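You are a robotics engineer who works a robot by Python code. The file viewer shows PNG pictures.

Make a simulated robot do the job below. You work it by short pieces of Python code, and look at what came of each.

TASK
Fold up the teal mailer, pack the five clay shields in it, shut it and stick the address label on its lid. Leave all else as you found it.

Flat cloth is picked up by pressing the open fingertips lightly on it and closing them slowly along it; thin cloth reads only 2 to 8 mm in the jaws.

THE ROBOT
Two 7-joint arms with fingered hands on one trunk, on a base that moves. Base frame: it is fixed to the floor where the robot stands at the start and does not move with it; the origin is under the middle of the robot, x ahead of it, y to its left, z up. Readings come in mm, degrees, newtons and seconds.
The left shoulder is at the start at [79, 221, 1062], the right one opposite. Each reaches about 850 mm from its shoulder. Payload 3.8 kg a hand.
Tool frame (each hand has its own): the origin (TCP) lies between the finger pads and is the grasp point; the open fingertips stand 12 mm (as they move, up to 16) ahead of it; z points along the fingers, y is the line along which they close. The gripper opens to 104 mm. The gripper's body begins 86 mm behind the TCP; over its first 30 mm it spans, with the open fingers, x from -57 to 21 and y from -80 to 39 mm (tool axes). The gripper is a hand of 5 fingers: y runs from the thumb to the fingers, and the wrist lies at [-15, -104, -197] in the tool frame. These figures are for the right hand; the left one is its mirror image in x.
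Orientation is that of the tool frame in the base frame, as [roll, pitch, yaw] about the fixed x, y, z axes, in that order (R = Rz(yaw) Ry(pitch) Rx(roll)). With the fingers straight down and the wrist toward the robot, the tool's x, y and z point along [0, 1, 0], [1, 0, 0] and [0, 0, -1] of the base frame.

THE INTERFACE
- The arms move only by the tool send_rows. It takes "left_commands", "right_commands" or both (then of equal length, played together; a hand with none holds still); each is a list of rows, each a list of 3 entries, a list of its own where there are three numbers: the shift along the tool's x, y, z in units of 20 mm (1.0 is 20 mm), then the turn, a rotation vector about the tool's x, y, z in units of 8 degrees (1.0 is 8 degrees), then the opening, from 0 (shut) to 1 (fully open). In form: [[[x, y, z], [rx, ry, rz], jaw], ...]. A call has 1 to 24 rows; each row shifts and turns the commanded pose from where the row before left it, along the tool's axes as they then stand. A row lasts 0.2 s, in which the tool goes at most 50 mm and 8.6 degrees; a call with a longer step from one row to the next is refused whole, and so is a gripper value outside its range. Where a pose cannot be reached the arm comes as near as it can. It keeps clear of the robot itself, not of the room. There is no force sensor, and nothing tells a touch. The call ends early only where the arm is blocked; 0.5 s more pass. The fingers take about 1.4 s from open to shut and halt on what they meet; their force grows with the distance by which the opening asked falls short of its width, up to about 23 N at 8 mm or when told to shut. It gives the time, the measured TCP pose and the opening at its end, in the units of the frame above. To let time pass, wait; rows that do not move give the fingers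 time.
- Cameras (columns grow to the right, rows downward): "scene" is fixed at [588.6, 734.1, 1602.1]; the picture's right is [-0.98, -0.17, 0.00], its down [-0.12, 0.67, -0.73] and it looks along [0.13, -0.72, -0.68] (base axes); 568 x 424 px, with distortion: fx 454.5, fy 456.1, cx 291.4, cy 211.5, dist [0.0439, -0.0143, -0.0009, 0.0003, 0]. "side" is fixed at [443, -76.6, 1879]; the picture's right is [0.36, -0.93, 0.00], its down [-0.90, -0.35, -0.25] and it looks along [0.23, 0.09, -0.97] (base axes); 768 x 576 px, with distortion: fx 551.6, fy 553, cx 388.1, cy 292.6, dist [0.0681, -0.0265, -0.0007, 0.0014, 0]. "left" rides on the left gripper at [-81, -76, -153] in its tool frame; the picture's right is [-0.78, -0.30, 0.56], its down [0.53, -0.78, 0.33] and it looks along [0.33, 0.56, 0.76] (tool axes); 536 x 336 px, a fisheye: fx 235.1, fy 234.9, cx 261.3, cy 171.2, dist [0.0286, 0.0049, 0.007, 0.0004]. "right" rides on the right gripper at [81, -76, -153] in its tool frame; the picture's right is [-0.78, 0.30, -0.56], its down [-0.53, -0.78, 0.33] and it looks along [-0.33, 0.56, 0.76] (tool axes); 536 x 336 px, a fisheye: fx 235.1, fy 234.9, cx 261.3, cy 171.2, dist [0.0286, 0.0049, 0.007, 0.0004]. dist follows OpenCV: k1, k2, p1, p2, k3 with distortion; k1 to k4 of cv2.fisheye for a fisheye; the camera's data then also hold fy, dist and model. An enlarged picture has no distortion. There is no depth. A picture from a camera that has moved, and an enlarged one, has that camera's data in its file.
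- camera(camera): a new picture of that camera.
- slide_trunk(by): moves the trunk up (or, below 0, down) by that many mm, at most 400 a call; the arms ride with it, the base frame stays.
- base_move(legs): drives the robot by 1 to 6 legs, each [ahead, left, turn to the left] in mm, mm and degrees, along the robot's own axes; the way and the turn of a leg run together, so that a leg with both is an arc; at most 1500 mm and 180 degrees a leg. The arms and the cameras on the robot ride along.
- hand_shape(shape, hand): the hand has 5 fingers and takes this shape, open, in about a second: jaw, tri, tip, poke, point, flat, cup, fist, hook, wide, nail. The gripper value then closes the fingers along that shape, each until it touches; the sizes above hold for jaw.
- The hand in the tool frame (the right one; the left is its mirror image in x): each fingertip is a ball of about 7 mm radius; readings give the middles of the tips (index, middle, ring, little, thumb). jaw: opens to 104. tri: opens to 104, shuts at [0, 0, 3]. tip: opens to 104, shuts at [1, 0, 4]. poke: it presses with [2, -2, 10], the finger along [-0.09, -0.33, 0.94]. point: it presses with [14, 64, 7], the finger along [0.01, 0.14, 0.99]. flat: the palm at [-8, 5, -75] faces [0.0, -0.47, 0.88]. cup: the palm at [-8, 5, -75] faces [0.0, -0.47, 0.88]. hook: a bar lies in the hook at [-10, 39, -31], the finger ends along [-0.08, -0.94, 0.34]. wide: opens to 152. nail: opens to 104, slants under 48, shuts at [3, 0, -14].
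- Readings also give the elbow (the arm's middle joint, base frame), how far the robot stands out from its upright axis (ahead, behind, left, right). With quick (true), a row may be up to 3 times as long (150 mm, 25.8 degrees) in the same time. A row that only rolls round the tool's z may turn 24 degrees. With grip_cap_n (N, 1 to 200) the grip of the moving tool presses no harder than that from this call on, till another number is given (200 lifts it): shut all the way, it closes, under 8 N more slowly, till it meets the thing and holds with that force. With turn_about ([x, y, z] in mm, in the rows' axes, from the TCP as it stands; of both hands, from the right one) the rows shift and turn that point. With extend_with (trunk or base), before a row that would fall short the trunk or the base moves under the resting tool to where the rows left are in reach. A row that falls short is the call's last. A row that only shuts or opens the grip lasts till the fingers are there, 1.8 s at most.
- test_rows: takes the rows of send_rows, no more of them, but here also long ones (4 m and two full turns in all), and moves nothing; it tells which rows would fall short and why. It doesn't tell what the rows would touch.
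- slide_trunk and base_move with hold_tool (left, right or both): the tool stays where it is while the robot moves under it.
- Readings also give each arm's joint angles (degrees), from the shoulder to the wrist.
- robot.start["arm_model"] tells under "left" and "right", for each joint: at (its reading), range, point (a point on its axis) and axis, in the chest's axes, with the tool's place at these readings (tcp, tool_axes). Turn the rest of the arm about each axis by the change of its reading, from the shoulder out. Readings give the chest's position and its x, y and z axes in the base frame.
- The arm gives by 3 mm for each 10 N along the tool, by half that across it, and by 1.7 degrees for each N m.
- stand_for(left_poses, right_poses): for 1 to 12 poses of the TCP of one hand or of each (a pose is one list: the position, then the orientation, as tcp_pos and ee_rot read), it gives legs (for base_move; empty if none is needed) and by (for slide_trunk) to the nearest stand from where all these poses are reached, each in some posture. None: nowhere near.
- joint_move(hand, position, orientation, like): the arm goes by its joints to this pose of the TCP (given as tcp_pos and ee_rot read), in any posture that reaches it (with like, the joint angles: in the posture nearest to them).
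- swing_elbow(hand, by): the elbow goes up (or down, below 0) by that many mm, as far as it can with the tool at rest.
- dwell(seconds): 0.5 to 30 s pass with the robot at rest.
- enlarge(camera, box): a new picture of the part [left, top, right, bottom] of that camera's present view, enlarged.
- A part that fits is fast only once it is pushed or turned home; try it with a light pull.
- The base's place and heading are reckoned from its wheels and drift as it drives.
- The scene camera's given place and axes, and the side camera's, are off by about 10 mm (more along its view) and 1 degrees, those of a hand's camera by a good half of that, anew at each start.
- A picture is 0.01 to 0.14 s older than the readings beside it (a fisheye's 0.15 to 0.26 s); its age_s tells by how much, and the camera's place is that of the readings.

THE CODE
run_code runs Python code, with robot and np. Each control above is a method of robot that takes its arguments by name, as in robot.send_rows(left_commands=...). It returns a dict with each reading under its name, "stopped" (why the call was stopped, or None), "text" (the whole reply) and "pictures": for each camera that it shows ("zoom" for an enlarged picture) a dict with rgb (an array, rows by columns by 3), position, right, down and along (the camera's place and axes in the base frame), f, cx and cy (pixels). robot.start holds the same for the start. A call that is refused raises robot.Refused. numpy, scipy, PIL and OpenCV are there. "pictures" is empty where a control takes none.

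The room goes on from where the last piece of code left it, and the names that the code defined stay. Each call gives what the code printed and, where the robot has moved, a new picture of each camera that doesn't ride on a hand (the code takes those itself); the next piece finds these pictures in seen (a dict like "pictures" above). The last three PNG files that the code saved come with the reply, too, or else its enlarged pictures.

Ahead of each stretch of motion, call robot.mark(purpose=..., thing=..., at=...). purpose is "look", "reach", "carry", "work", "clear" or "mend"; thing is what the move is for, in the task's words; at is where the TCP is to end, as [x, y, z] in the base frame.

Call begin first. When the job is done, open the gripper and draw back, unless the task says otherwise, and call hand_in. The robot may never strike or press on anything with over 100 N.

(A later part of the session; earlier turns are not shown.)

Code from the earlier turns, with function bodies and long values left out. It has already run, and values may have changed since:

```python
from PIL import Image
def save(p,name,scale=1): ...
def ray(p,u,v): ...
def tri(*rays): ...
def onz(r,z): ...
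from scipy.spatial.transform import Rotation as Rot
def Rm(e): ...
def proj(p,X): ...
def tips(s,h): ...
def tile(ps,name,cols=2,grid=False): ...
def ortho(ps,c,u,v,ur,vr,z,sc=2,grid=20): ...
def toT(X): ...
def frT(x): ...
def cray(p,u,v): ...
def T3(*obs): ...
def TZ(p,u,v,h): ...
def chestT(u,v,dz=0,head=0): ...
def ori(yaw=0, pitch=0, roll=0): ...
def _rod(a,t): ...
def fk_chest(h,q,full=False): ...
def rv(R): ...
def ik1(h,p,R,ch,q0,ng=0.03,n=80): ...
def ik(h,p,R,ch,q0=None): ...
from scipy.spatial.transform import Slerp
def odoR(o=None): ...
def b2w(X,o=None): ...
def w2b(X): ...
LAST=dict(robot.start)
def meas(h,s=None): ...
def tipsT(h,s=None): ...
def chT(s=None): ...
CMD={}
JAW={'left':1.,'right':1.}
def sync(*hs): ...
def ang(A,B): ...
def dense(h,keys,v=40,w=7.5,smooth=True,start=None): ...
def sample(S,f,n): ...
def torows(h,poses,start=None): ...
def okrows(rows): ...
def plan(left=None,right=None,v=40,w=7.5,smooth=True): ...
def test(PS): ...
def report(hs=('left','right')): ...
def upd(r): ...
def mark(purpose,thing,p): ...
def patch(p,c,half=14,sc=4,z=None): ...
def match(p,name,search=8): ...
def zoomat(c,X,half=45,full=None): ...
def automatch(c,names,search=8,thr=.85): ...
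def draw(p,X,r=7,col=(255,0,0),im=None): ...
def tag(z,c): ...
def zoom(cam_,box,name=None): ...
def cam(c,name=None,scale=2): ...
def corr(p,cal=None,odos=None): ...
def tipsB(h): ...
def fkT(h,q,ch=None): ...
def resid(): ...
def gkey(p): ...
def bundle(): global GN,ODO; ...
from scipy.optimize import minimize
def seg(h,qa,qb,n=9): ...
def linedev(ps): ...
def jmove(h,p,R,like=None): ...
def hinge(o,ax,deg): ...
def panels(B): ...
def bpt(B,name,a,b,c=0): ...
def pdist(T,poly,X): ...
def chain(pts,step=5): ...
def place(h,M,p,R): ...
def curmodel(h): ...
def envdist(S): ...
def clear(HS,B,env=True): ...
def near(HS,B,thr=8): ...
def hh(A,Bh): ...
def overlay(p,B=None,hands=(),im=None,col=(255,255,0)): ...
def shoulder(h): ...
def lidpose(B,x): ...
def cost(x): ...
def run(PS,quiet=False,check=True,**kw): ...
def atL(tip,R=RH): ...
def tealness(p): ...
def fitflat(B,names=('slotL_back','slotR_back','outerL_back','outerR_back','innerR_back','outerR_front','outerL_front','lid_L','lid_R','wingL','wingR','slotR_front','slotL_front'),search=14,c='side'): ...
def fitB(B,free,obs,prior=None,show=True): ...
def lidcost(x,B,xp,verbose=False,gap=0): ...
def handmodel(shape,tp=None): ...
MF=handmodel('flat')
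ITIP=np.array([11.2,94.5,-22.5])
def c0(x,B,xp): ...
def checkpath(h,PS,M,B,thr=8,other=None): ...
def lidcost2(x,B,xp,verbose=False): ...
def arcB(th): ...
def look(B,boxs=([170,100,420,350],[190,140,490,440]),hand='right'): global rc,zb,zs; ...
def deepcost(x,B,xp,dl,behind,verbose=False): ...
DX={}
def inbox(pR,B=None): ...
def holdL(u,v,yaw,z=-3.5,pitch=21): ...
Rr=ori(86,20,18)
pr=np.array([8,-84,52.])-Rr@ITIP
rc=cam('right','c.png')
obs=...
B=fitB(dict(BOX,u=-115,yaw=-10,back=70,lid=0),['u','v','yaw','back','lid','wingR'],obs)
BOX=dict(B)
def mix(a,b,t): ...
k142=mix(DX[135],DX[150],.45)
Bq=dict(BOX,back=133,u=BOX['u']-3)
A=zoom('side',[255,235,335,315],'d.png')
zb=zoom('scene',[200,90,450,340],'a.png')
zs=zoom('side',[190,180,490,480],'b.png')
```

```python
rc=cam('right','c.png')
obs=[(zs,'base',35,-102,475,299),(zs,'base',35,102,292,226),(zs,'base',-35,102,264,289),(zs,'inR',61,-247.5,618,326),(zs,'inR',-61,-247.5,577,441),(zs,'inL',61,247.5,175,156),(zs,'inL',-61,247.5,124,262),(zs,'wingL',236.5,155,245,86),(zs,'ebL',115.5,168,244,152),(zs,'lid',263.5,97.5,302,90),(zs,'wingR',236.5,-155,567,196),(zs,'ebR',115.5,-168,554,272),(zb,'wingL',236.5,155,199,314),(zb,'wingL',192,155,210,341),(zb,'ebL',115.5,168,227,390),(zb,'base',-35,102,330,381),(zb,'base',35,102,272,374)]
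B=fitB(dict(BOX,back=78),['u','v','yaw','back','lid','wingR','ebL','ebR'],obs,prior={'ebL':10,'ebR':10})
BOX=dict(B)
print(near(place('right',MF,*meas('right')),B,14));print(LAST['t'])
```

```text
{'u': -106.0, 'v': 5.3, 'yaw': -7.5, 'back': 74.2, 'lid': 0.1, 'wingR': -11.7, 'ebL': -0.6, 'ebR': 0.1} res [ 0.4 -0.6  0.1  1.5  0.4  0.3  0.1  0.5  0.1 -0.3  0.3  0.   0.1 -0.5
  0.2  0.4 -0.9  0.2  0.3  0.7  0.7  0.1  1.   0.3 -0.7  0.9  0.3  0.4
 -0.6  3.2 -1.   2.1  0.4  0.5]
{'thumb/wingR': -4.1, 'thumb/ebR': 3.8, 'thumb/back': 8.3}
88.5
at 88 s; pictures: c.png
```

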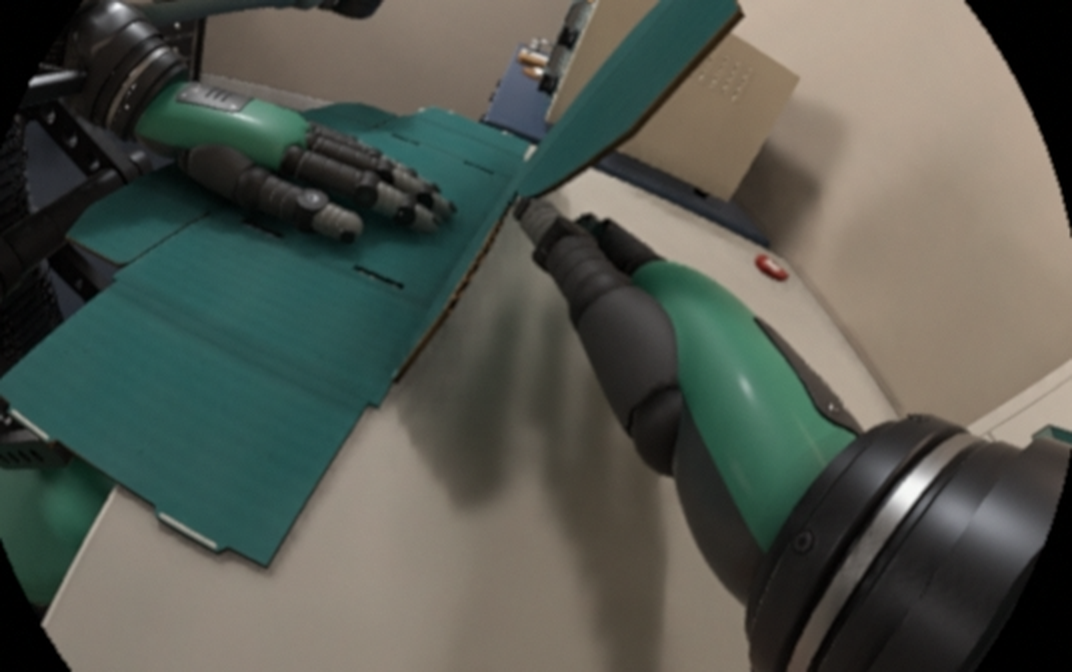

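```python
def holdB(bu,bv,yaw,z=-3.0,pitch=23):
    X=bpt(BOX,'base',bu,bv);return holdL(X[0],X[1],BOX['yaw']+yaw,z,pitch)
hp,hR=holdB(-14,-12,4)
HL2=place('left',MF,hp+[0,0,5],ori(BOX['yaw']+4,25));print(np.round([HL2[k][-1][:3] for k in('index','middle','ring','little','thumb')]))
for th,ld in((150,0),(163,0),(163,-8),(166,-12)):
    Bq=dict(BOX,back=th,lid=ld);HR=place('right',MF,*inbox(DX[163]))
    print(th,ld,{k:v for k,v in near(HL2,Bq,8).items() if 'base' not in k and 'table' not in k and 'front' not in k},int(hh(HR,HL2)))
PS=plan(left=[(CMD['left'][0]+[-1,0,19],None,None,9),(hp+[4,0,19],hR),(hp,hR,None,6)])
test(PS)
```

```text
[[-137.  -26.    3.]
 [-124.   -5.    5.]
 [-132.   17.    6.]
 [-157.   41.    4.]
 [-182.  -53.   10.]]
150 0 {} 41
163 0 {} 41
163 -8 {} 41
166 -12 {} 41
left 9 rows: every row is in reach
left fingertips at the last pose, as now bent (base frame): [[572.0, 47.0, 799.0], [581.0, 69.0, 798.0], [570.0, 91.0, 799.0], [544.0, 111.0, 801.0], [528.0, 15.0, 804.0]]
at 88 s; pictures: scene, side
```

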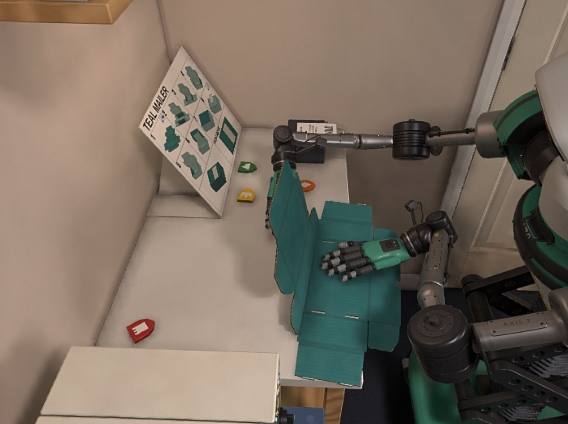

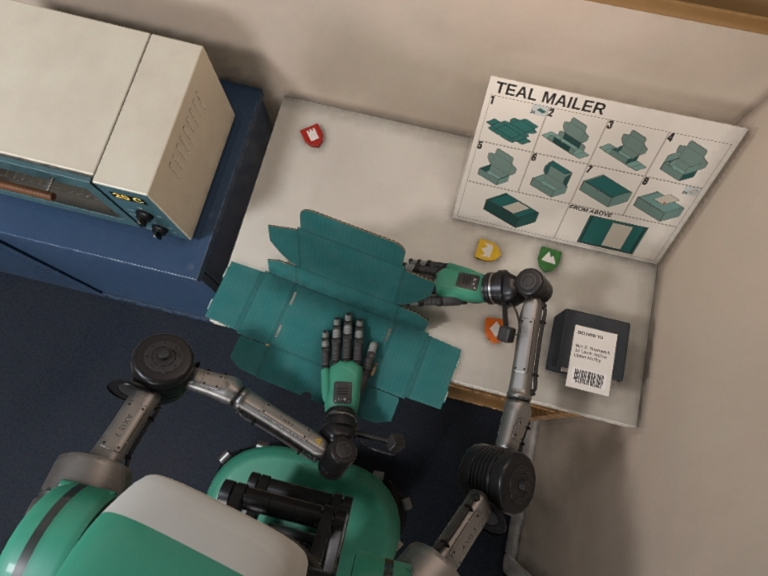

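```python
hp,hR=holdB(-8,-14,4)
mark('work','teal mailer',hp)
run(plan(left=[(CMD['left'][0]+[0,0,19],None,None,9),(hp+[3,0,19],hR),(hp,hR,None,6)],smooth=False))
BOX=fitflat(BOX,names=('slotL_back','slotR_back','outerR_back','innerR_back','innerR_front','outerR_front','outerL_front','slotL_front','innerL_frontcorner'),search=8)
mark('work','teal mailer',inbox(DX[163])[0])
run(plan(right=[inbox(DX[th]) for th in(90,105,120,135,150,163)],v=16,w=6));report(('left',))
zb=zoom('scene',[240,140,490,390],'a.png');zs=zoom('side',[180,220,480,520],'b.png');rc=cam('right','c.png')
```

```text
left tcp [-205.8  -14.3  -56.2] err [ 0.3 -1.6  5.7] rot err [-0.2 -1.6  0. ] gap 0.2 q [  83.   17. -114.  128.   -1. -106.  111.] elbow [-254.  306.  149.]
   tips [[-128.3, -30.3, 8.4], [-116.4, -8.3, 8.7], [-124.9, 13.7, 8.8], [-147.5, 36.9, 9.4], [-175.6, -55.6, 10.4]]
box [-122.7    3.7   -0.8] 2 rms 0.21
right tcp [ -60.2 -157.6   -9.9] err [ 3.5 -0.7 10.1] rot err [ 3.   1.8 -1.2] gap 0.0 q [  71.   32.  -45.   59.  103. -108.  -93.] elbow [-289. -330.  138.]
   tips [[-108.2, -79.2, 39.8], [-96.5, -62.8, 34.6], [-74.9, -62.3, 33.5], [-43.2, -73.0, 36.1], [-116.0, -138.8, 50.8]]
left tcp [-208.   -14.5  -54.2] err [-1.8 -1.8  7.7] rot err [-0.4 -3.   0.5] gap 0.2 q [  83.   17. -115.  128.   -2. -107.  112.] elbow [-252.  307.  152.]
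   tips [[-133.8, -28.4, 7.9], [-122.2, -6.2, 7.8], [-129.9, 15.7, 7.7], [-152.2, 38.0, 11.6], [-179.9, -55.9, 12.6]]
at 94 s; pictures: scene, side, a.png, b.png, c.png
```

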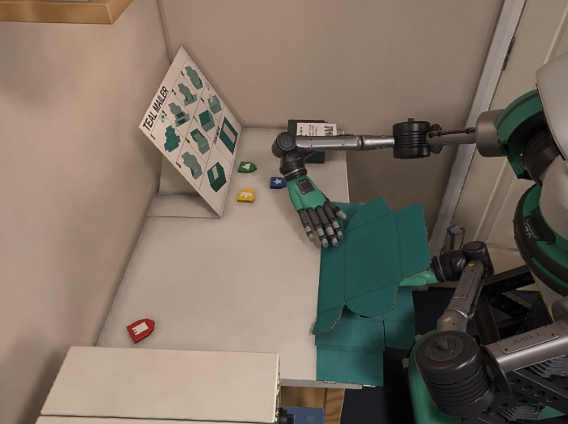

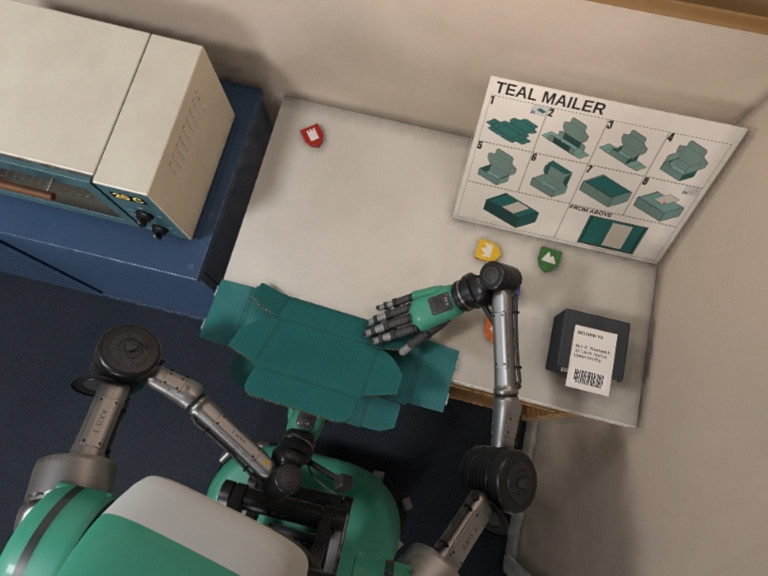

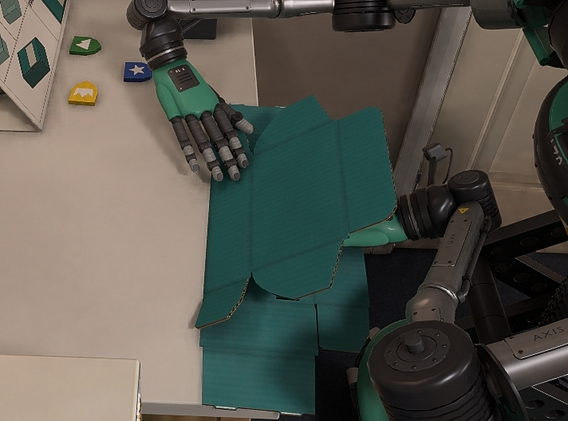

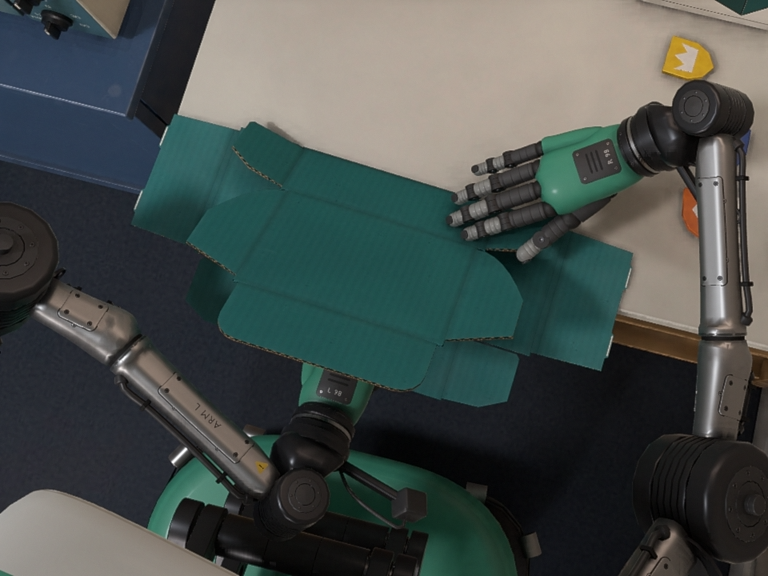

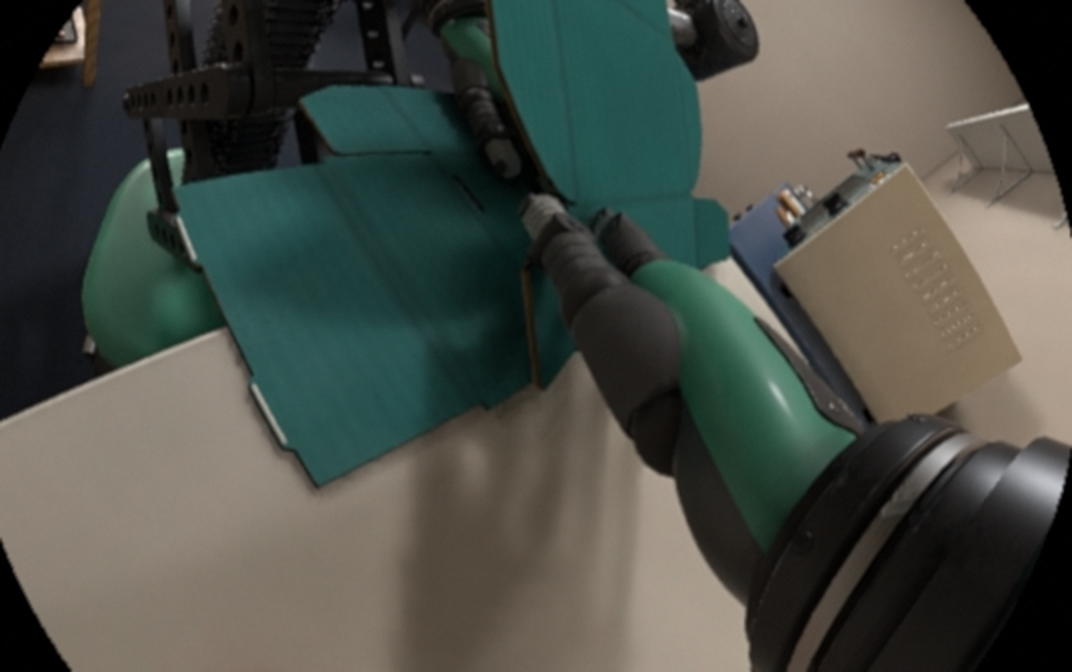

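```python
obs=[(zs,'wingL',236.5,155,187,241),(zs,'wingR',236.5,-155,514,338),(zs,'ebL',115.5,168,233,146),(zs,'ebL',74,168,246,122),(zs,'inL',61,247.5,175,114),(zs,'inL',-61,247.5,132,224),(zs,'inR',61,-247.5,633,253),(zs,'inR',-61,-247.5,602,371),(zs,'outR',-68,-176.5,529,356),(zb,'wingR',236.5,-155,315,96),(zb,'wingL',236.5,155,328,286),(zb,'ebL',115.5,168,228,318),(zb,'ebL',74,168,198,328),(zb,'inL',61,247.5,202,404),(zb,'inL',-61,247.5,314,413),(zb,'outL',68,176.5,200,346),(rc,'inR',61,-247.5,318/2,487/2),(rc,'inR',-61,-247.5,173/2,186/2),(rc,'outR',68,-176.5,487/2,409/2),(rc,'ebR',115.5,-168,526/2,268/2),(rc,'ebR',74,-168,535/2,381/2),(rc,'base',-35,-102,468/2,192/2)]
B=fitB(dict(BOX,back=145,lid=0,wingR=-8,ebL=-20,ebR=-20),['u','v','yaw','tilt','back','lid','wingR','ebL','ebR'],obs,prior={'tilt':10,'lid':10})
print(near(place('right',MF,*meas('right')),B,8),near(place('left',MF,*meas('left')),B,14))
T=panels(B)['base'][0]
for h in('left','right'): print(h,np.round((tipsT(h)-T[:3,3])@T[:3,:3]).tolist())
A1=zoom('scene',[300,300,360,345]);A2=zoomat('right',frT(bpt(B,'outR',60,-150)),45);A3=zoom('side',[245,265,315,320])
save(A1,'a.png',1.5);save(A2,'b.png',1.5);save(A3,'c.png')
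```

```text
{'u': -128.8, 'v': 6.1, 'yaw': -3.1, 'tilt': 0.7, 'back': 142.3, 'lid': -2.3, 'wingR': -2.7, 'ebL': -16.9, 'ebR': -16.8} res [-0.1 -1.1 -0.7  0.7 -1.   0.3  3.1  0.2 -0.3  0.2 -0.7  1.2  0.4 -0.
 -1.  -0.2  1.   0.3 -1.7 -0.1  1.   0.3 -1.   0.5 -1.1  0.2 -0.3  0.4
  0.6  2.8 -0.9 -0.2 -1.1 -0.4 -2.5  2.3 -0.5 -0.2 -1.   0.2  1.1  0.4
 -2.9  2.3]
{'index/back': -7.2, 'thumb/ebR': -6.7, 'middle/back': -4.3, 'index/ebR': 0.2, 'index/lid': 4.2, 'index/wingR': 7.9} {'little/base': -2.2, 'index/base': -2.1, 'middle/base': -0.6, 'index/table': -0.0, 'ring/base': 0.7, 'middle/table': 1.6, 'thumb/base': 2.4, 'ring/table': 2.9, 'thumb/front': 2.9, 'little/table': 6.9, 'little/front': 6.9, 'index/front': 12.7, 'ring/front': 14.0}
left [[-3.0, -35.0, 7.0], [7.0, -12.0, 7.0], [-1.0, 10.0, 7.0], [-25.0, 31.0, 11.0], [-47.0, -65.0, 12.0]]
right [[26.0, -84.0, 38.0], [37.0, -67.0, 33.0], [58.0, -65.0, 32.0], [90.0, -74.0, 34.0], [21.0, -144.0, 50.0]]
at 94 s; pictures: a.png, b.png, c.png
```

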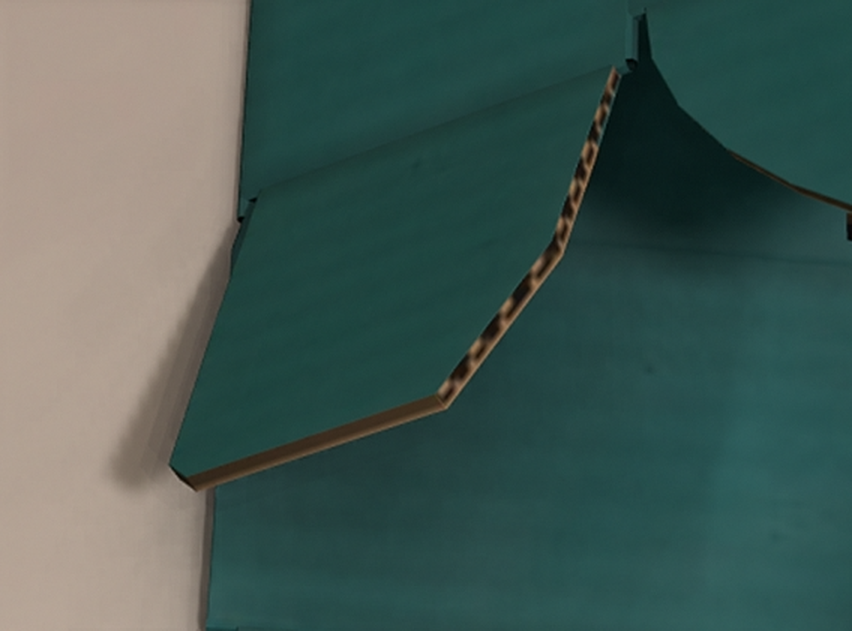

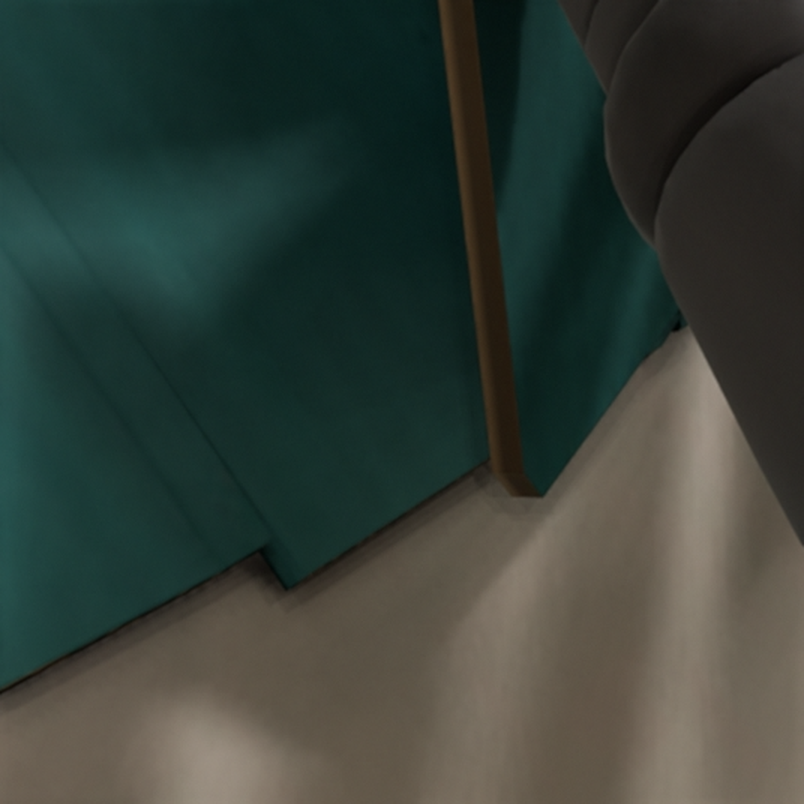

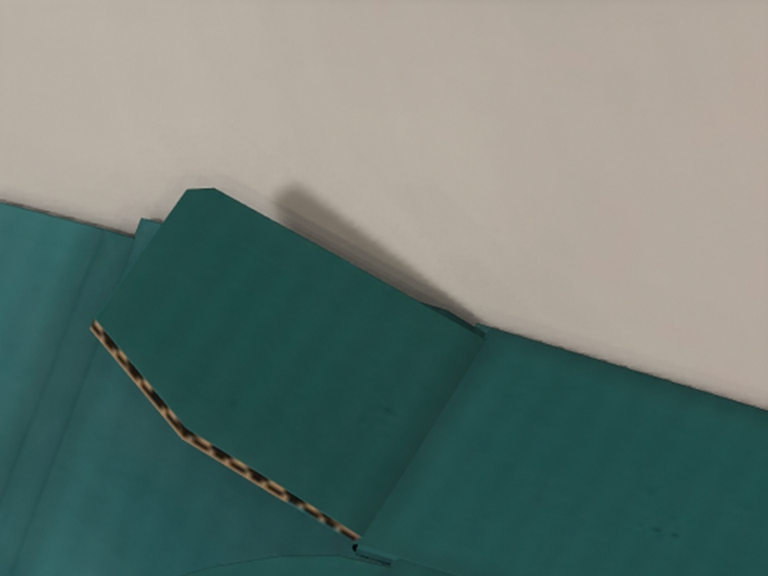

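```python
BOX=dict(B,tilt=0,ebL=0,ebR=0,lid=0)
mark('clear','teal mailer',pr)
Rr=ori(80,20,18);pr=np.array([22,-105,52.])-Rr@ITIP
run(plan(right=[inbox(DX[th]) for th in(135,120,105)]+[(inbox(DX[90])[0]+[8,-6,0],ori(90,17,18)),(pr,Rr)],v=18,w=6))
run(plan(left=[(CMD['left'][0]+[32,0,0],None,None,8)]))
zb=zoom('scene',[200,90,450,340],'a.png');zs=zoom('side',[190,180,490,480],'b.png');rc=cam('right','c.png')
```

```text
right tcp [   1.5 -184.3   -2.5] err [-0.6 -0.4 -0.2] rot err [-0.1  0.   0.1] gap 0.0 q [ 70.  33. -37.  48. 106. -92. -67.] elbow [-294. -340.  140.]
   tips [[21.8, -104.1, 55.0], [44.3, -97.2, 45.9], [63.3, -110.3, 41.0], [78.8, -139.3, 33.9], [-10.7, -143.9, 71.3]]
left tcp [-174.9  -13.4  -54.4] err [-0.7 -0.7  7.5] rot err [-0.  -2.4  0.1] gap 95.8 q [  85.   19. -113.  124.    0. -101.  110.] elbow [-254.  313.  162.]
   tips [[-100.0, -30.2, 7.7], [-87.3, -7.9, 8.3], [-95.0, 14.5, 9.0], [-119.4, 38.0, 8.6], [-146.2, -55.4, 13.2]]
at 98 s; pictures: scene, side, a.png, b.png, c.png
```

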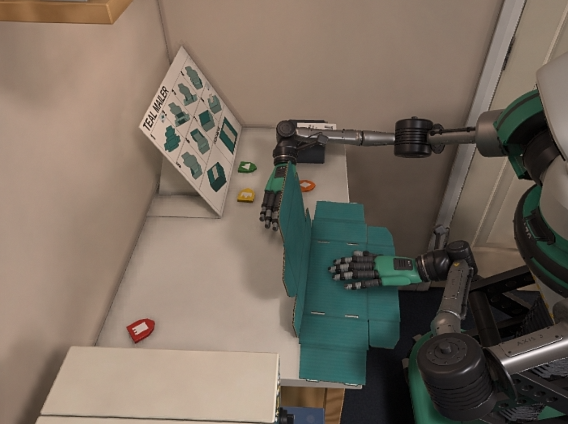

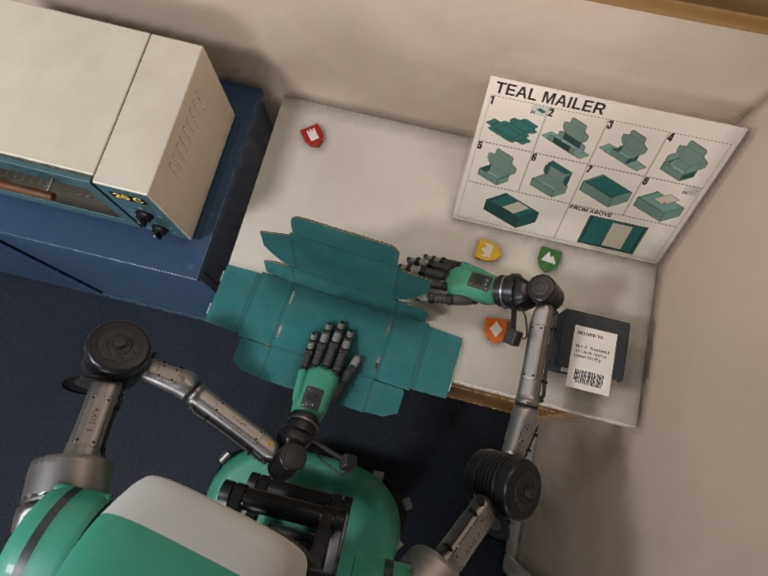

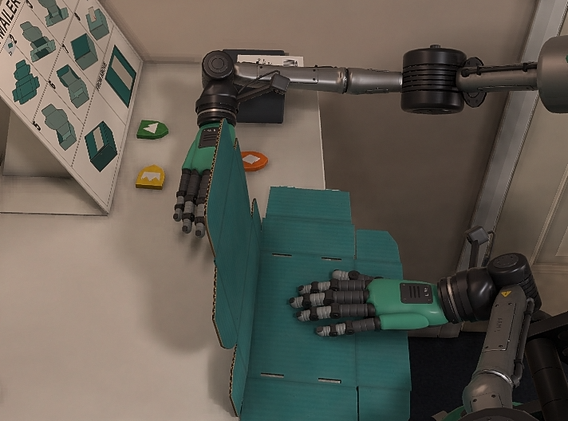

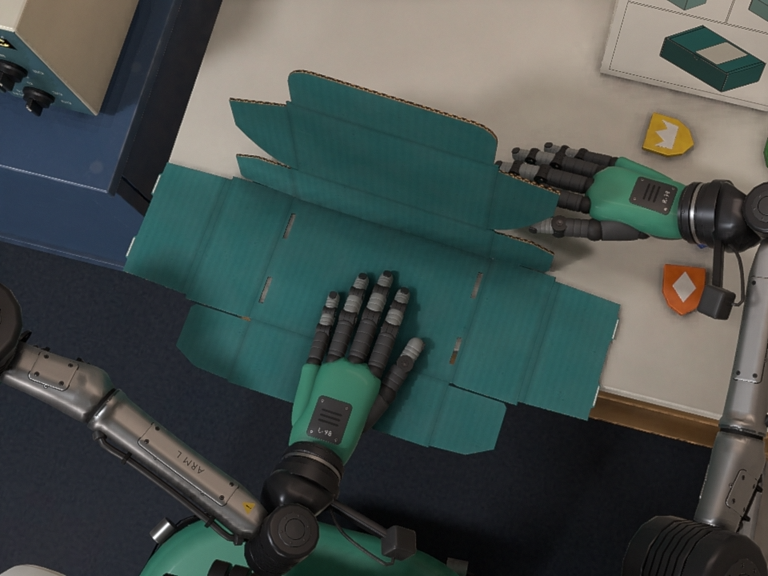

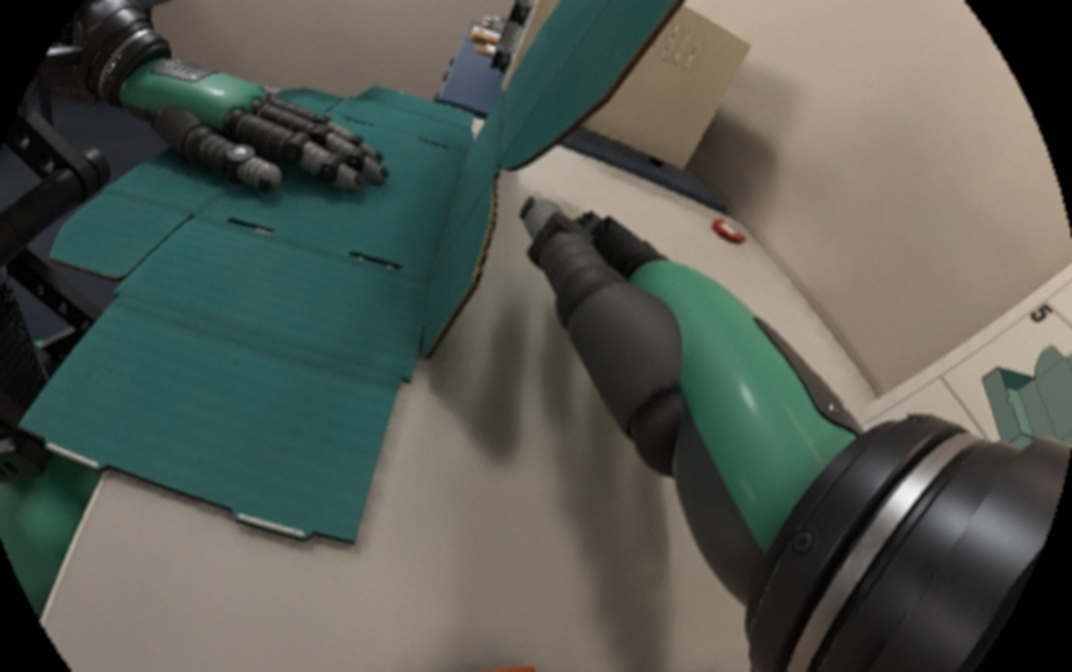

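```python
obs=[(zs,'base',35,-102,478,285),(zs,'base',-35,-102,455,351),(zs,'base',35,102,290,225),(zs,'base',-35,102,265,289),(zs,'inR',61,-247.5,620,304),(zs,'inR',-61,-247.5,587,419),(zs,'inL',61,247.5,169,162),(zs,'inL',-61,247.5,124,270),(zs,'wingL',236.5,155,230,98),(zs,'ebL',115.5,168,237,155),(zs,'lid',263.5,97.5,286,102),(zs,'wingR',236.5,-155,559,194),(zs,'ebR',115.5,-168,554,256),(zb,'wingL',236.5,155,214,320),(zb,'wingL',192,155,221,346),(zb,'ebL',115.5,168,230,393),(zb,'base',-35,102,330,380),(zb,'base',35,102,271,375),(rc,'inR',61,-247.5,355/2,542/2),(rc,'wingR',192,-155,606/2,100/2),(rc,'ebR',74,-168,428/2,352/2),(rc,'ebR',115.5,-168,477/2,281/2)]
B=fitB(dict(BOX,u=-105,back=80),['u','v','yaw','back','lid','wingR','ebL','ebR'],obs,prior={'ebL':20,'ebR':20})
BOX=dict(B)
print(near(place('right',MF,*meas('right')),B,14));print(LAST['t'])
```

```text
{'u': -98.9, 'v': 5.2, 'yaw': -4.0, 'back': 79.3, 'lid': -0.0, 'wingR': -6.8, 'ebL': -3.1, 'ebR': -1.9} res [-0.8  0.3  1.1 -0.7 -0.1  0.9  1.1  0.1  0.7  0.6  0.2  1.1 -0.7 -0.4
 -0.3 -0.1  0.   1.  -0.8 -0.4  1.   0.2  1.   0.3  0.7 -0.1 -0.9 -0.1
  0.3  0.2  0.   4.7 -1.8  1.9  0.5  1.5  2.1 -0.6  1.3 -1.9 -0.2  1.5
 -0.5 -0. ]
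{'thumb/ebR': 9.6, 'thumb/wingR': 12.3}
98.5
at 98 s; pictures: none, as the robot has not moved
```

```python
def bx(u,v,z,yaw=None,pitch=0,roll=0,B=None):
    B=B or BOX;p=bpt(dict(B,tilt=0),'base',u,v);p[2]=z
    return (p,ori(B['yaw']+yaw,pitch,roll)) if yaw is not None else p
JT=lambda g:np.array([[6,7+52*g,4],[-11,7+52*g,3.5],[-27.5,8+52*g,0],[-42.5,10+47*g,-12-7*g*g],[0,-8-52*g,3]])
MJ=lambda g:handmodel('jaw',JT(g))
hp,hR=bx(12,56,9.8,-90)
print(near(place('left',MJ(.55),hp+[0,0,4.6],hR),dict(BOX,front=143),20))
up=(CMD['left'][0]+[0,0,28],None,None,10)
mid=(np.array([-165,30,45.]),ori(-35,8))
PS=plan(left=[up,mid]);checkpath('left',PS,MF,BOX,15);test(PS)
print(near(place('left',MJ(1),*mid),BOX,30))
mark('reach','teal mailer',hp)
run(PS)
upd(robot.hand_shape(shape='jaw',hand='left'));JAW['left']=1.
PS=plan(left=[(hp+[-8,0,32],hR,.55),(hp+[0,0,10],hR,.55,12),(hp,hR,.55,5)]);checkpath('left',PS,MJ(.7),BOX,12)
run(PS);print(LAST['left_fingertips'])
look(BOX,([200,90,450,340],[170,180,490,480]))
```

```text
{'index/base': 1.1, 'thumb/base': 1.4, 'middle/base': 1.6, 'index/table': 3.1, 'thumb/table': 3.4, 'middle/table': 3.6, 'ring/base': 5.1, 'ring/table': 7.1, 'index/front': 7.4, 'little/back': 8.8, 'thumb/outL': 9.6, 'little/lid': 11.5, 'thumb/front': 12.2, 'thumb/efL': 14.2, 'palm/lid': 15.7, 'little/base': 19.2}
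left 9 rows {'index/table': (-9.6, 0), 'little/base': (-8.7, 0), 'middle/base': (-8.6, 0), 'middle/table': (-8.5, 0), 'little/table': (-8.5, 0), 'ring/base': (-8.3, 0), 'index/base': (-8.0, 0), 'ring/table': (-6.7, 0), 'thumb/base': (-5.4, 0), 'thumb/front': (-3.6, 0), 'thumb/table': (-3.4, 0), 'little/front': (2.3, 0), 'index/front': (7.8, 0), 'ring/front': (9.1, 0), 'middle/front': (12.0, 0), 'palm/front': (14.4, 0)}
left 9 rows: every row is in reach
left fingertips at the last pose, as now bent (base frame): [[609.0, 44.0, 882.0], [628.0, 59.0, 879.0], [631.0, 84.0, 882.0], [619.0, 114.0, 889.0], [559.0, 39.0, 899.0]]
{'thumb/front': 23.7}
left tcp [-165.6   30.    44.6] err [-0.6 -0.  -0.4] rot err [ 0.3  0.  -0.1] gap 95.8 q [ 107.   47. -100.  136.   44.  -60.   67.] elbow [-301.  442.  269.]
   tips [[-96.0, -32.0, 81.7], [-76.3, -19.5, 78.8], [-71.5, 4.2, 77.5], [-75.7, 34.2, 93.0], [-147.7, -31.9, 99.6]]
left 13 rows {'index/base': (-3.5, 12), 'thumb/base': (-3.2, 12), 'middle/base': (-3.0, 12), 'index/table': (-1.5, 12), 'thumb/table': (-1.2, 12), 'middle/table': (-1.0, 12), 'ring/base': (0.5, 12), 'thumb/outL': (0.6, 12), 'ring/table': (2.5, 12), 'little/back': (8.2, 12), 'little/lid': (11.2, 11)}
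left tcp [-83.4  59.3  14.9] err [-0.4 -0.9  5.1] rot err [-0.3  0.   0.1] gap 56.5 q [102.  40. -96.  93. 116. -56. -50.] elbow [-274.  409.  255.]
   tips [[-91.8, 24.9, 11.3], [-75.0, 24.1, 10.5], [-59.1, 22.0, 15.2], [-44.2, 18.0, 27.1], [-81.1, 95.3, 12.6]]
[[-6.1, 34.9, 3.8], [10.8, 34.5, 4.6], [26.8, 35.6, -0.1], [41.9, 38.6, -12.0], [-0.1, -36.1, 2.1]]
at 105 s; pictures: scene, side, a.png, b.png, c.png
```

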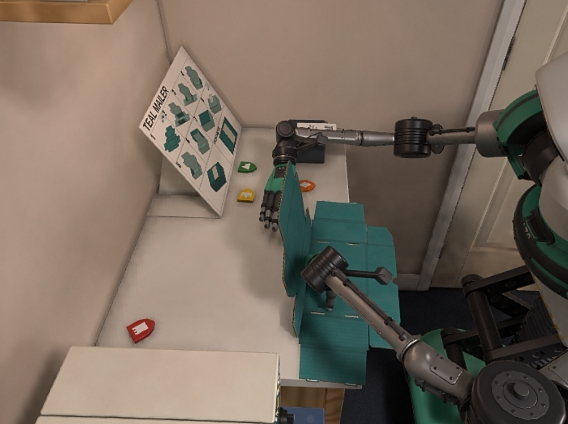

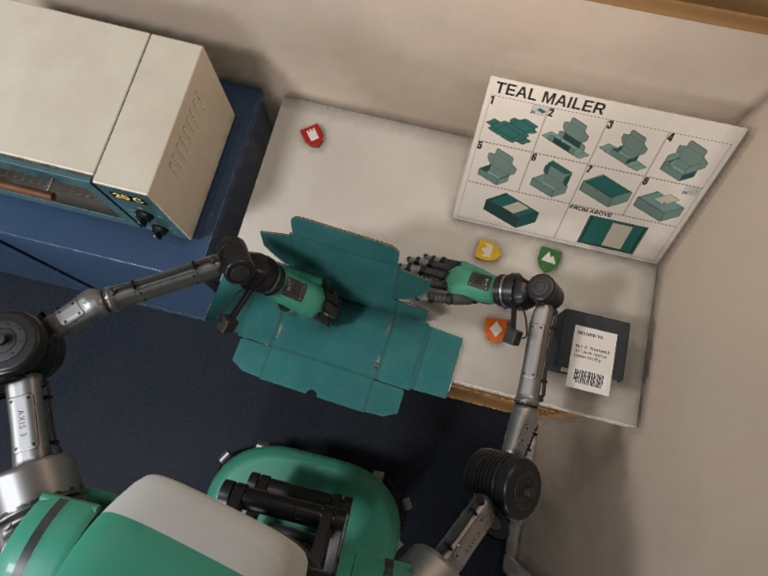

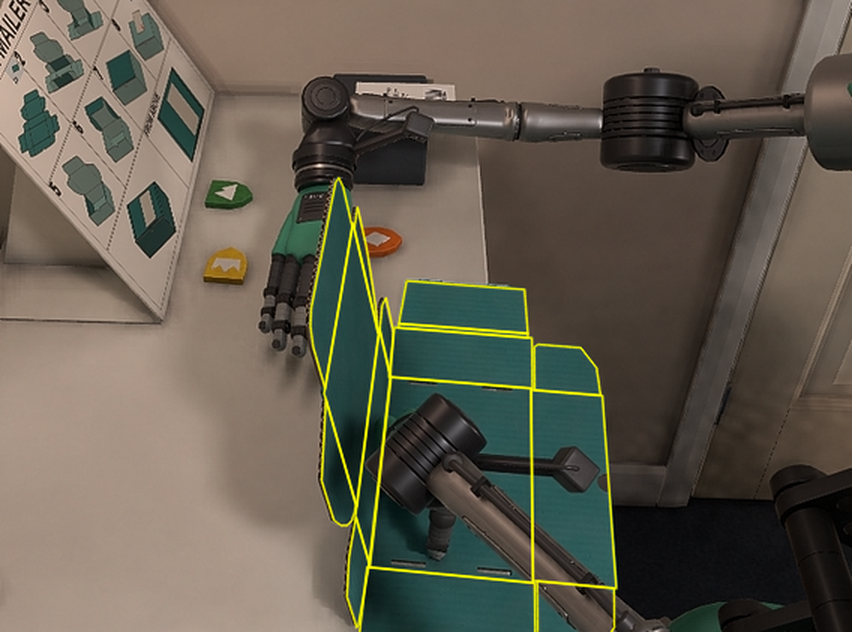

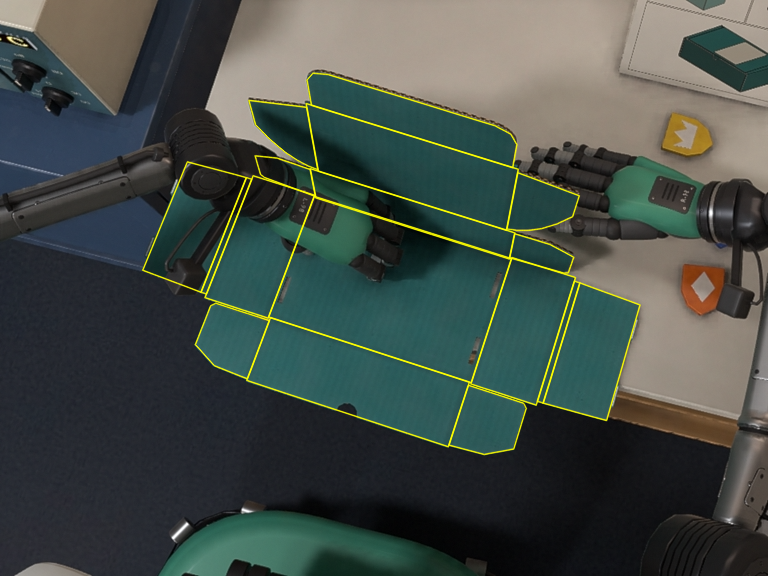

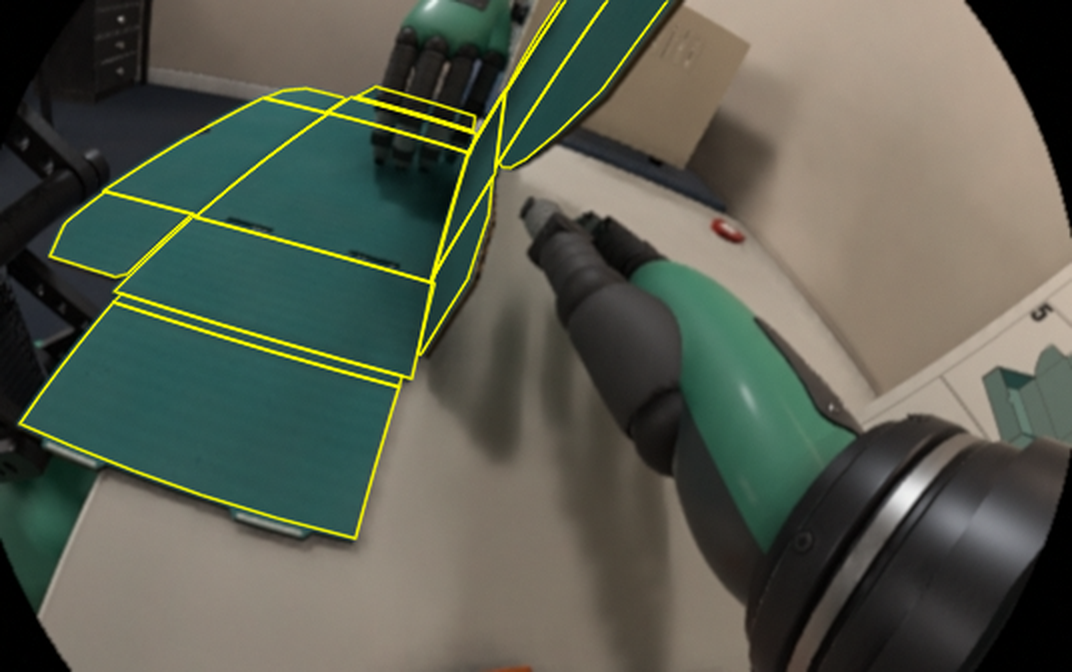

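```python
def thin(M,k=2): return {n:(np.vstack([v[::-1][::k][::-1]]) if len(v)>6 else v) for n,v in M.items()}
FING=('index','middle','ring','little','thumb')
def pose_from(h,M,B,name,fing,x,dl):
    R=ori(B['yaw']+x[2],x[3],x[4]);t=M[fing][-1];tl_=t[:3]*(np.array([-1,1,1]) if h=='left' else 1)
    return bpt(B,name,x[0],x[1],-(t[3]+1-dl))-R@tl_,R
def pushcost(x,h,M,B,name,fing,tgt,wt,xp,dl,other,mg,soft,verbose=False):
    p,R=pose_from(h,M,B,name,fing,x,dl);HS=place(h,M,p,R);PN=panels(B)
    c=float(((x-tgt)**2*wt).sum())+.004*float(((x[2:]-xp[2:])**2).sum())
    A=np.vstack(list(HS.values()));lab=np.concatenate([[k]*len(v) for k,v in HS.items()])
    istip=np.concatenate([(np.linalg.norm(v[:,:3]-v[-1,:3],axis=1)<45)&(k in FING[:4] or k==fing) for k,v in HS.items()])
    for n,(T,poly) in PN.items():
        d=pdist(T,poly,A[:,:3])-A[:,3]
        m=np.where(istip,-dl-.3,3) if n==name else (soft[n] if n in soft else mg)
        c+=.5*float(np.maximum(0,m-d).max())**2
    E=envdist(A);c+=.5*max(0,4-E['table'].min())**2+sum(.5*max(0,12-E[n].min())**2 for n in E if n!='table')
    wr=p+R@np.array([15 if h=='left' else -15,-104,-197]);dd=np.linalg.norm(wr-shoulder(h));c+=.05*max(0,dd-595)**2+.05*max(0,275-dd)**2
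    do=(np.linalg.norm(A[:,None,:3]-other[None,:,:3],axis=2)-A[:,None,3]-other[None,:,3]).min() if other is not None else 99
    c+=.3*max(0,22-do)**2
    if verbose: return round(c,1),round(dd),round(do),near(HS,B,5)
    return c
def otherS(h):
    o='left' if h=='right' else 'right';return np.vstack(list(place(o,thin(curmodel(o),3),*meas(o)).values()))
def solve_seq(h,M,name,seq,wt=(.03,.03,.003,.003,.003),mg=6,other='auto',soft={},q0=None):
    Mt=thin(M);other=otherS(h) if isinstance(other,str) else other;out=[];xp=None;qq=LAST[h+'_joint angles'] if q0 is None else q0
    for B,fing,tgt,dl in seq:
        tgt=np.array(tgt,float);xp=tgt if xp is None else xp
        args=(h,Mt,B,name,fing,tgt,np.array(wt),xp,dl,other,mg,soft)
        o=minimize(pushcost,tgt,args=args,method='Powell',options={'xtol':.1,'ftol':1e-3});xp=o.x
        p,R=pose_from(h,M,B,name,fing,xp,dl);qq,e,pts,m_=ik(h,p,R,chT(),qq);out.append((p,R))
        print(round(B[name]),fing[0],np.round(xp),pushcost(xp,*args,True),np.round(qq),np.round(e,1) if e[0]>.5 else '')
    return out
def EB(ph,bk): return dict(BOX,ebR=ph,back=bk)
seq=[(EB(0,79),'index',(100,-156,90,5,0),0),(EB(25,79),'index',(98,-156,90,5,0),1),(EB(50,79),'index',(96,-155,85,5,0),1),(EB(75,79),'middle',(94,-156,80,0,0),1),(EB(100,78),'middle',(92,-156,65,0,0),1),(EB(125,74),'middle',(92,-156,45,-5,0),2),(EB(150,69),'middle',(92,-156,30,-8,0),2)]
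EBP=solve_seq('right',MF,'ebR',seq)
```

```text
0 i [ 100. -156.   95.    6.    3.] (0.3, 563, 145, {'index/ebR': -0.7}) [ 76.  47. -54.  62. 109. -90. -80.] 
25 i [  98. -156.   93.    6.    2.] (0.1, 529, 136, {'index/ebR': -1.0}) [ 69.  54. -50.  75. 110. -85. -75.] 
50 i [  96. -155.   89.    5.    1.] (0.1, 494, 120, {'index/ebR': -1.0, 'middle/ebR': 4.8}) [ 62.  58. -45.  86. 108. -80. -68.] 
75 m [  94. -156.   85.    3.    1.] (0.2, 439, 107, {'middle/ebR': -1.0}) [ 53.  66. -39. 101. 107. -75. -58.] 
100 m [  92. -156.   77.    2.    0.] (0.7, 396, 86, {'middle/ebR': -1.0}) [ 48.  69. -36. 112. 100. -67. -43.] 
125 m [  92. -156.   63.   -1.    0.] (1.8, 352, 64, {'middle/ebR': -2.0, 'ring/ebR': 3.8}) [ 53.  71. -42. 123.  87. -62. -17.] 
150 m [  92. -156.   49.   -4.    0.] (2.0, 330, 41, {'middle/ebR': -2.0, 'ring/ebR': 0.4}) [ 64.  67. -54. 128.  72. -65.  11.]
at 105 s; pictures: none, as the robot has not moved
```

```python
pre=(EBP[0][0]+[14,-2,2],EBP[0][1])
PS=plan(right=[pre]);checkpath('right',PS,MF,BOX,10)
mark('work','teal mailer',EBP[-1][0])
run(plan(right=[pre]+[k+(None,12) for k in EBP[:5]],v=25,w=6))
look(EB(100,78),([230,130,410,310],[310,230,490,410]))
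```

```text
right 5 rows {'thumb/ebR': (5.4, 1)}
right tcp [-125.4 -198.    14.3] err [ 0.  -1.   0.1] rot err [ 0.  -0.1  0. ] gap 0.0 q [ 46.  68. -33. 112.  99. -68. -43.] elbow [-432. -461.  171.]
   tips [[-108.5, -103.7, 42.1], [-84.8, -101.6, 34.3], [-65.7, -115.0, 41.6], [-52.5, -145.1, 49.1], [-147.6, -132.6, 63.9]]
at 110 s; pictures: scene, side, a.png, b.png, c.png
```

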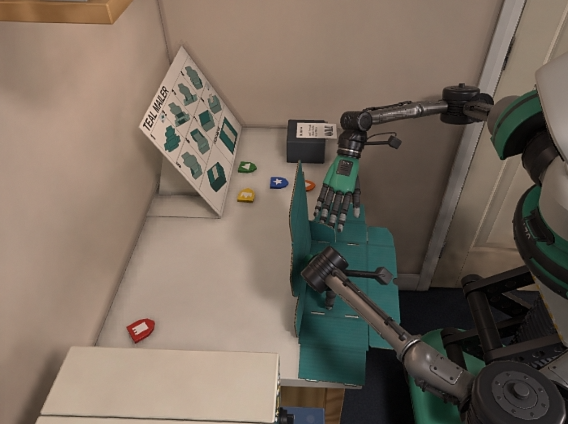

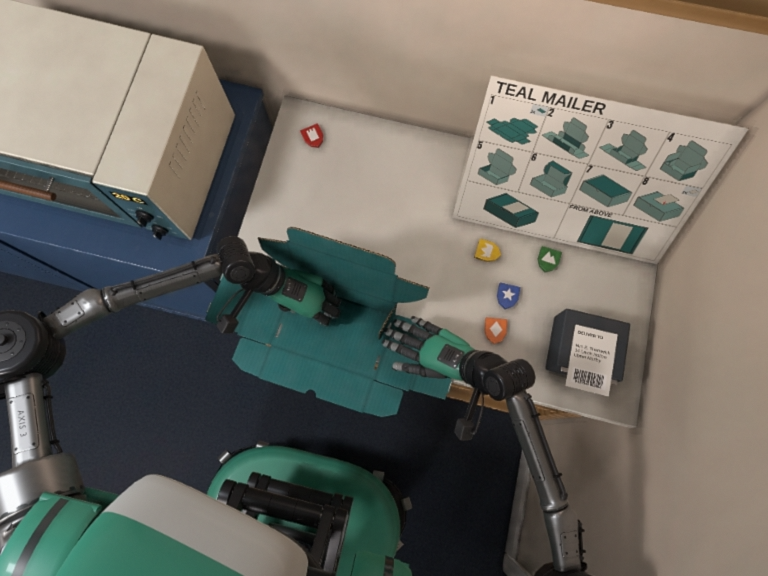

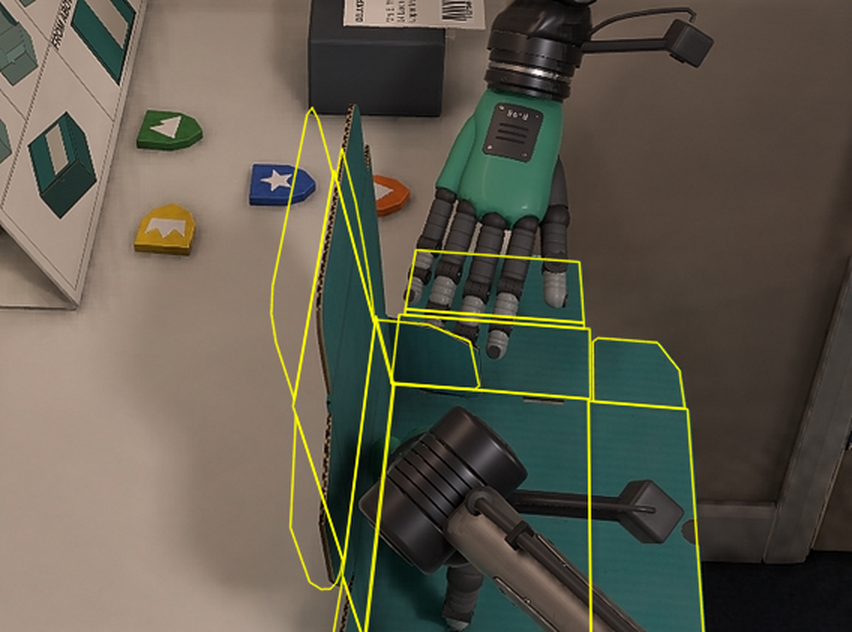

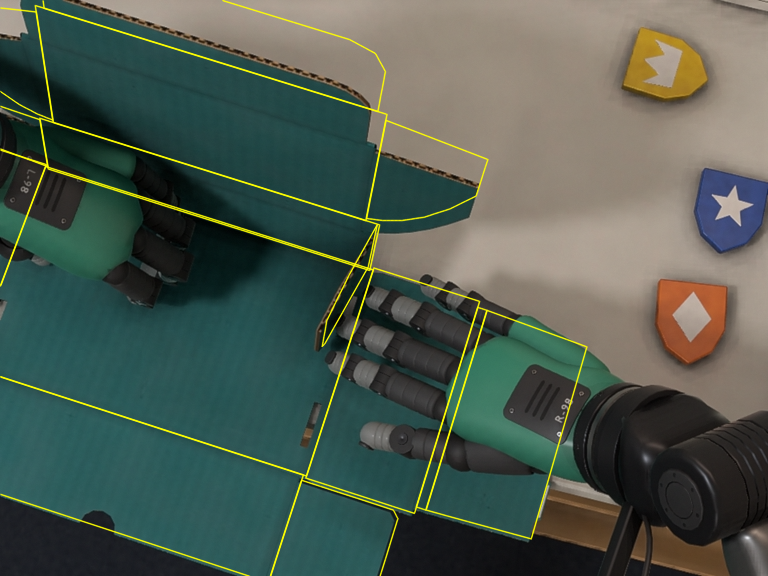

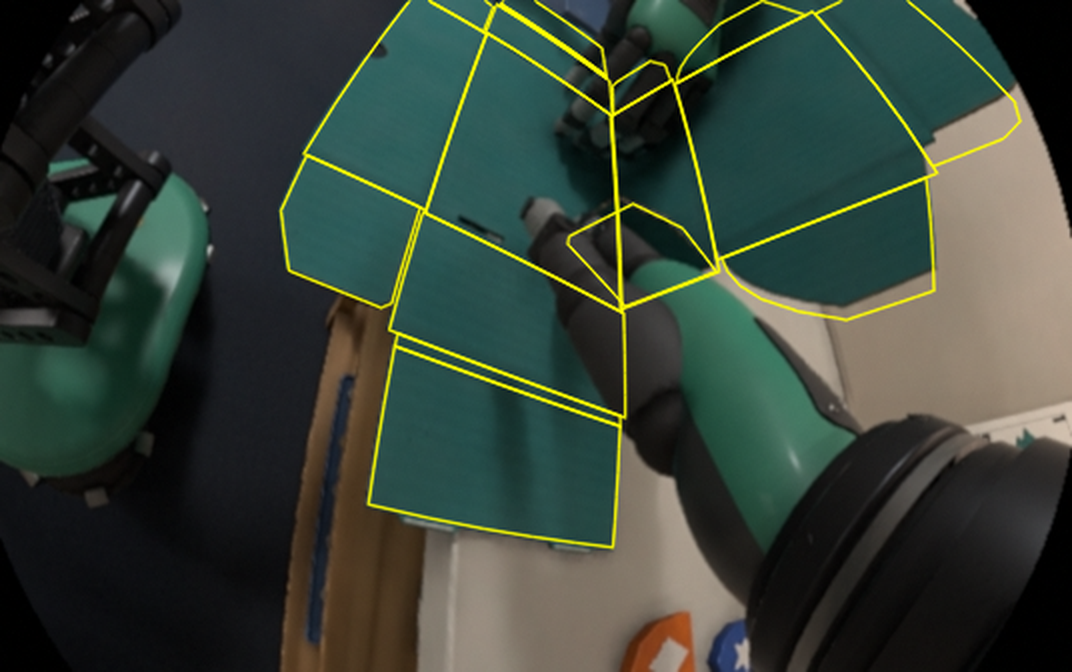

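```python
run(plan(right=[k+(None,12) for k in EBP[5:]],w=6))
look(EB(150,75),([230,130,410,310],[310,230,490,410]))
```

```text
right tcp [-138.7 -130.2   22.4] err [ 0.6  0.4 -1.8] rot err [ 0.2 -0.1 -0. ] gap 0.0 q [ 53.  62. -41. 128.  69. -71.   9.] elbow [-402. -445.  155.]
   tips [[-78.3, -53.0, 40.6], [-50.3, -56.5, 47.5], [-45.7, -83.0, 40.0], [-47.4, -115.1, 50.0], [-124.7, -58.6, 66.1]]
at 112 s; pictures: scene, side, a.png, b.png, c.png
```

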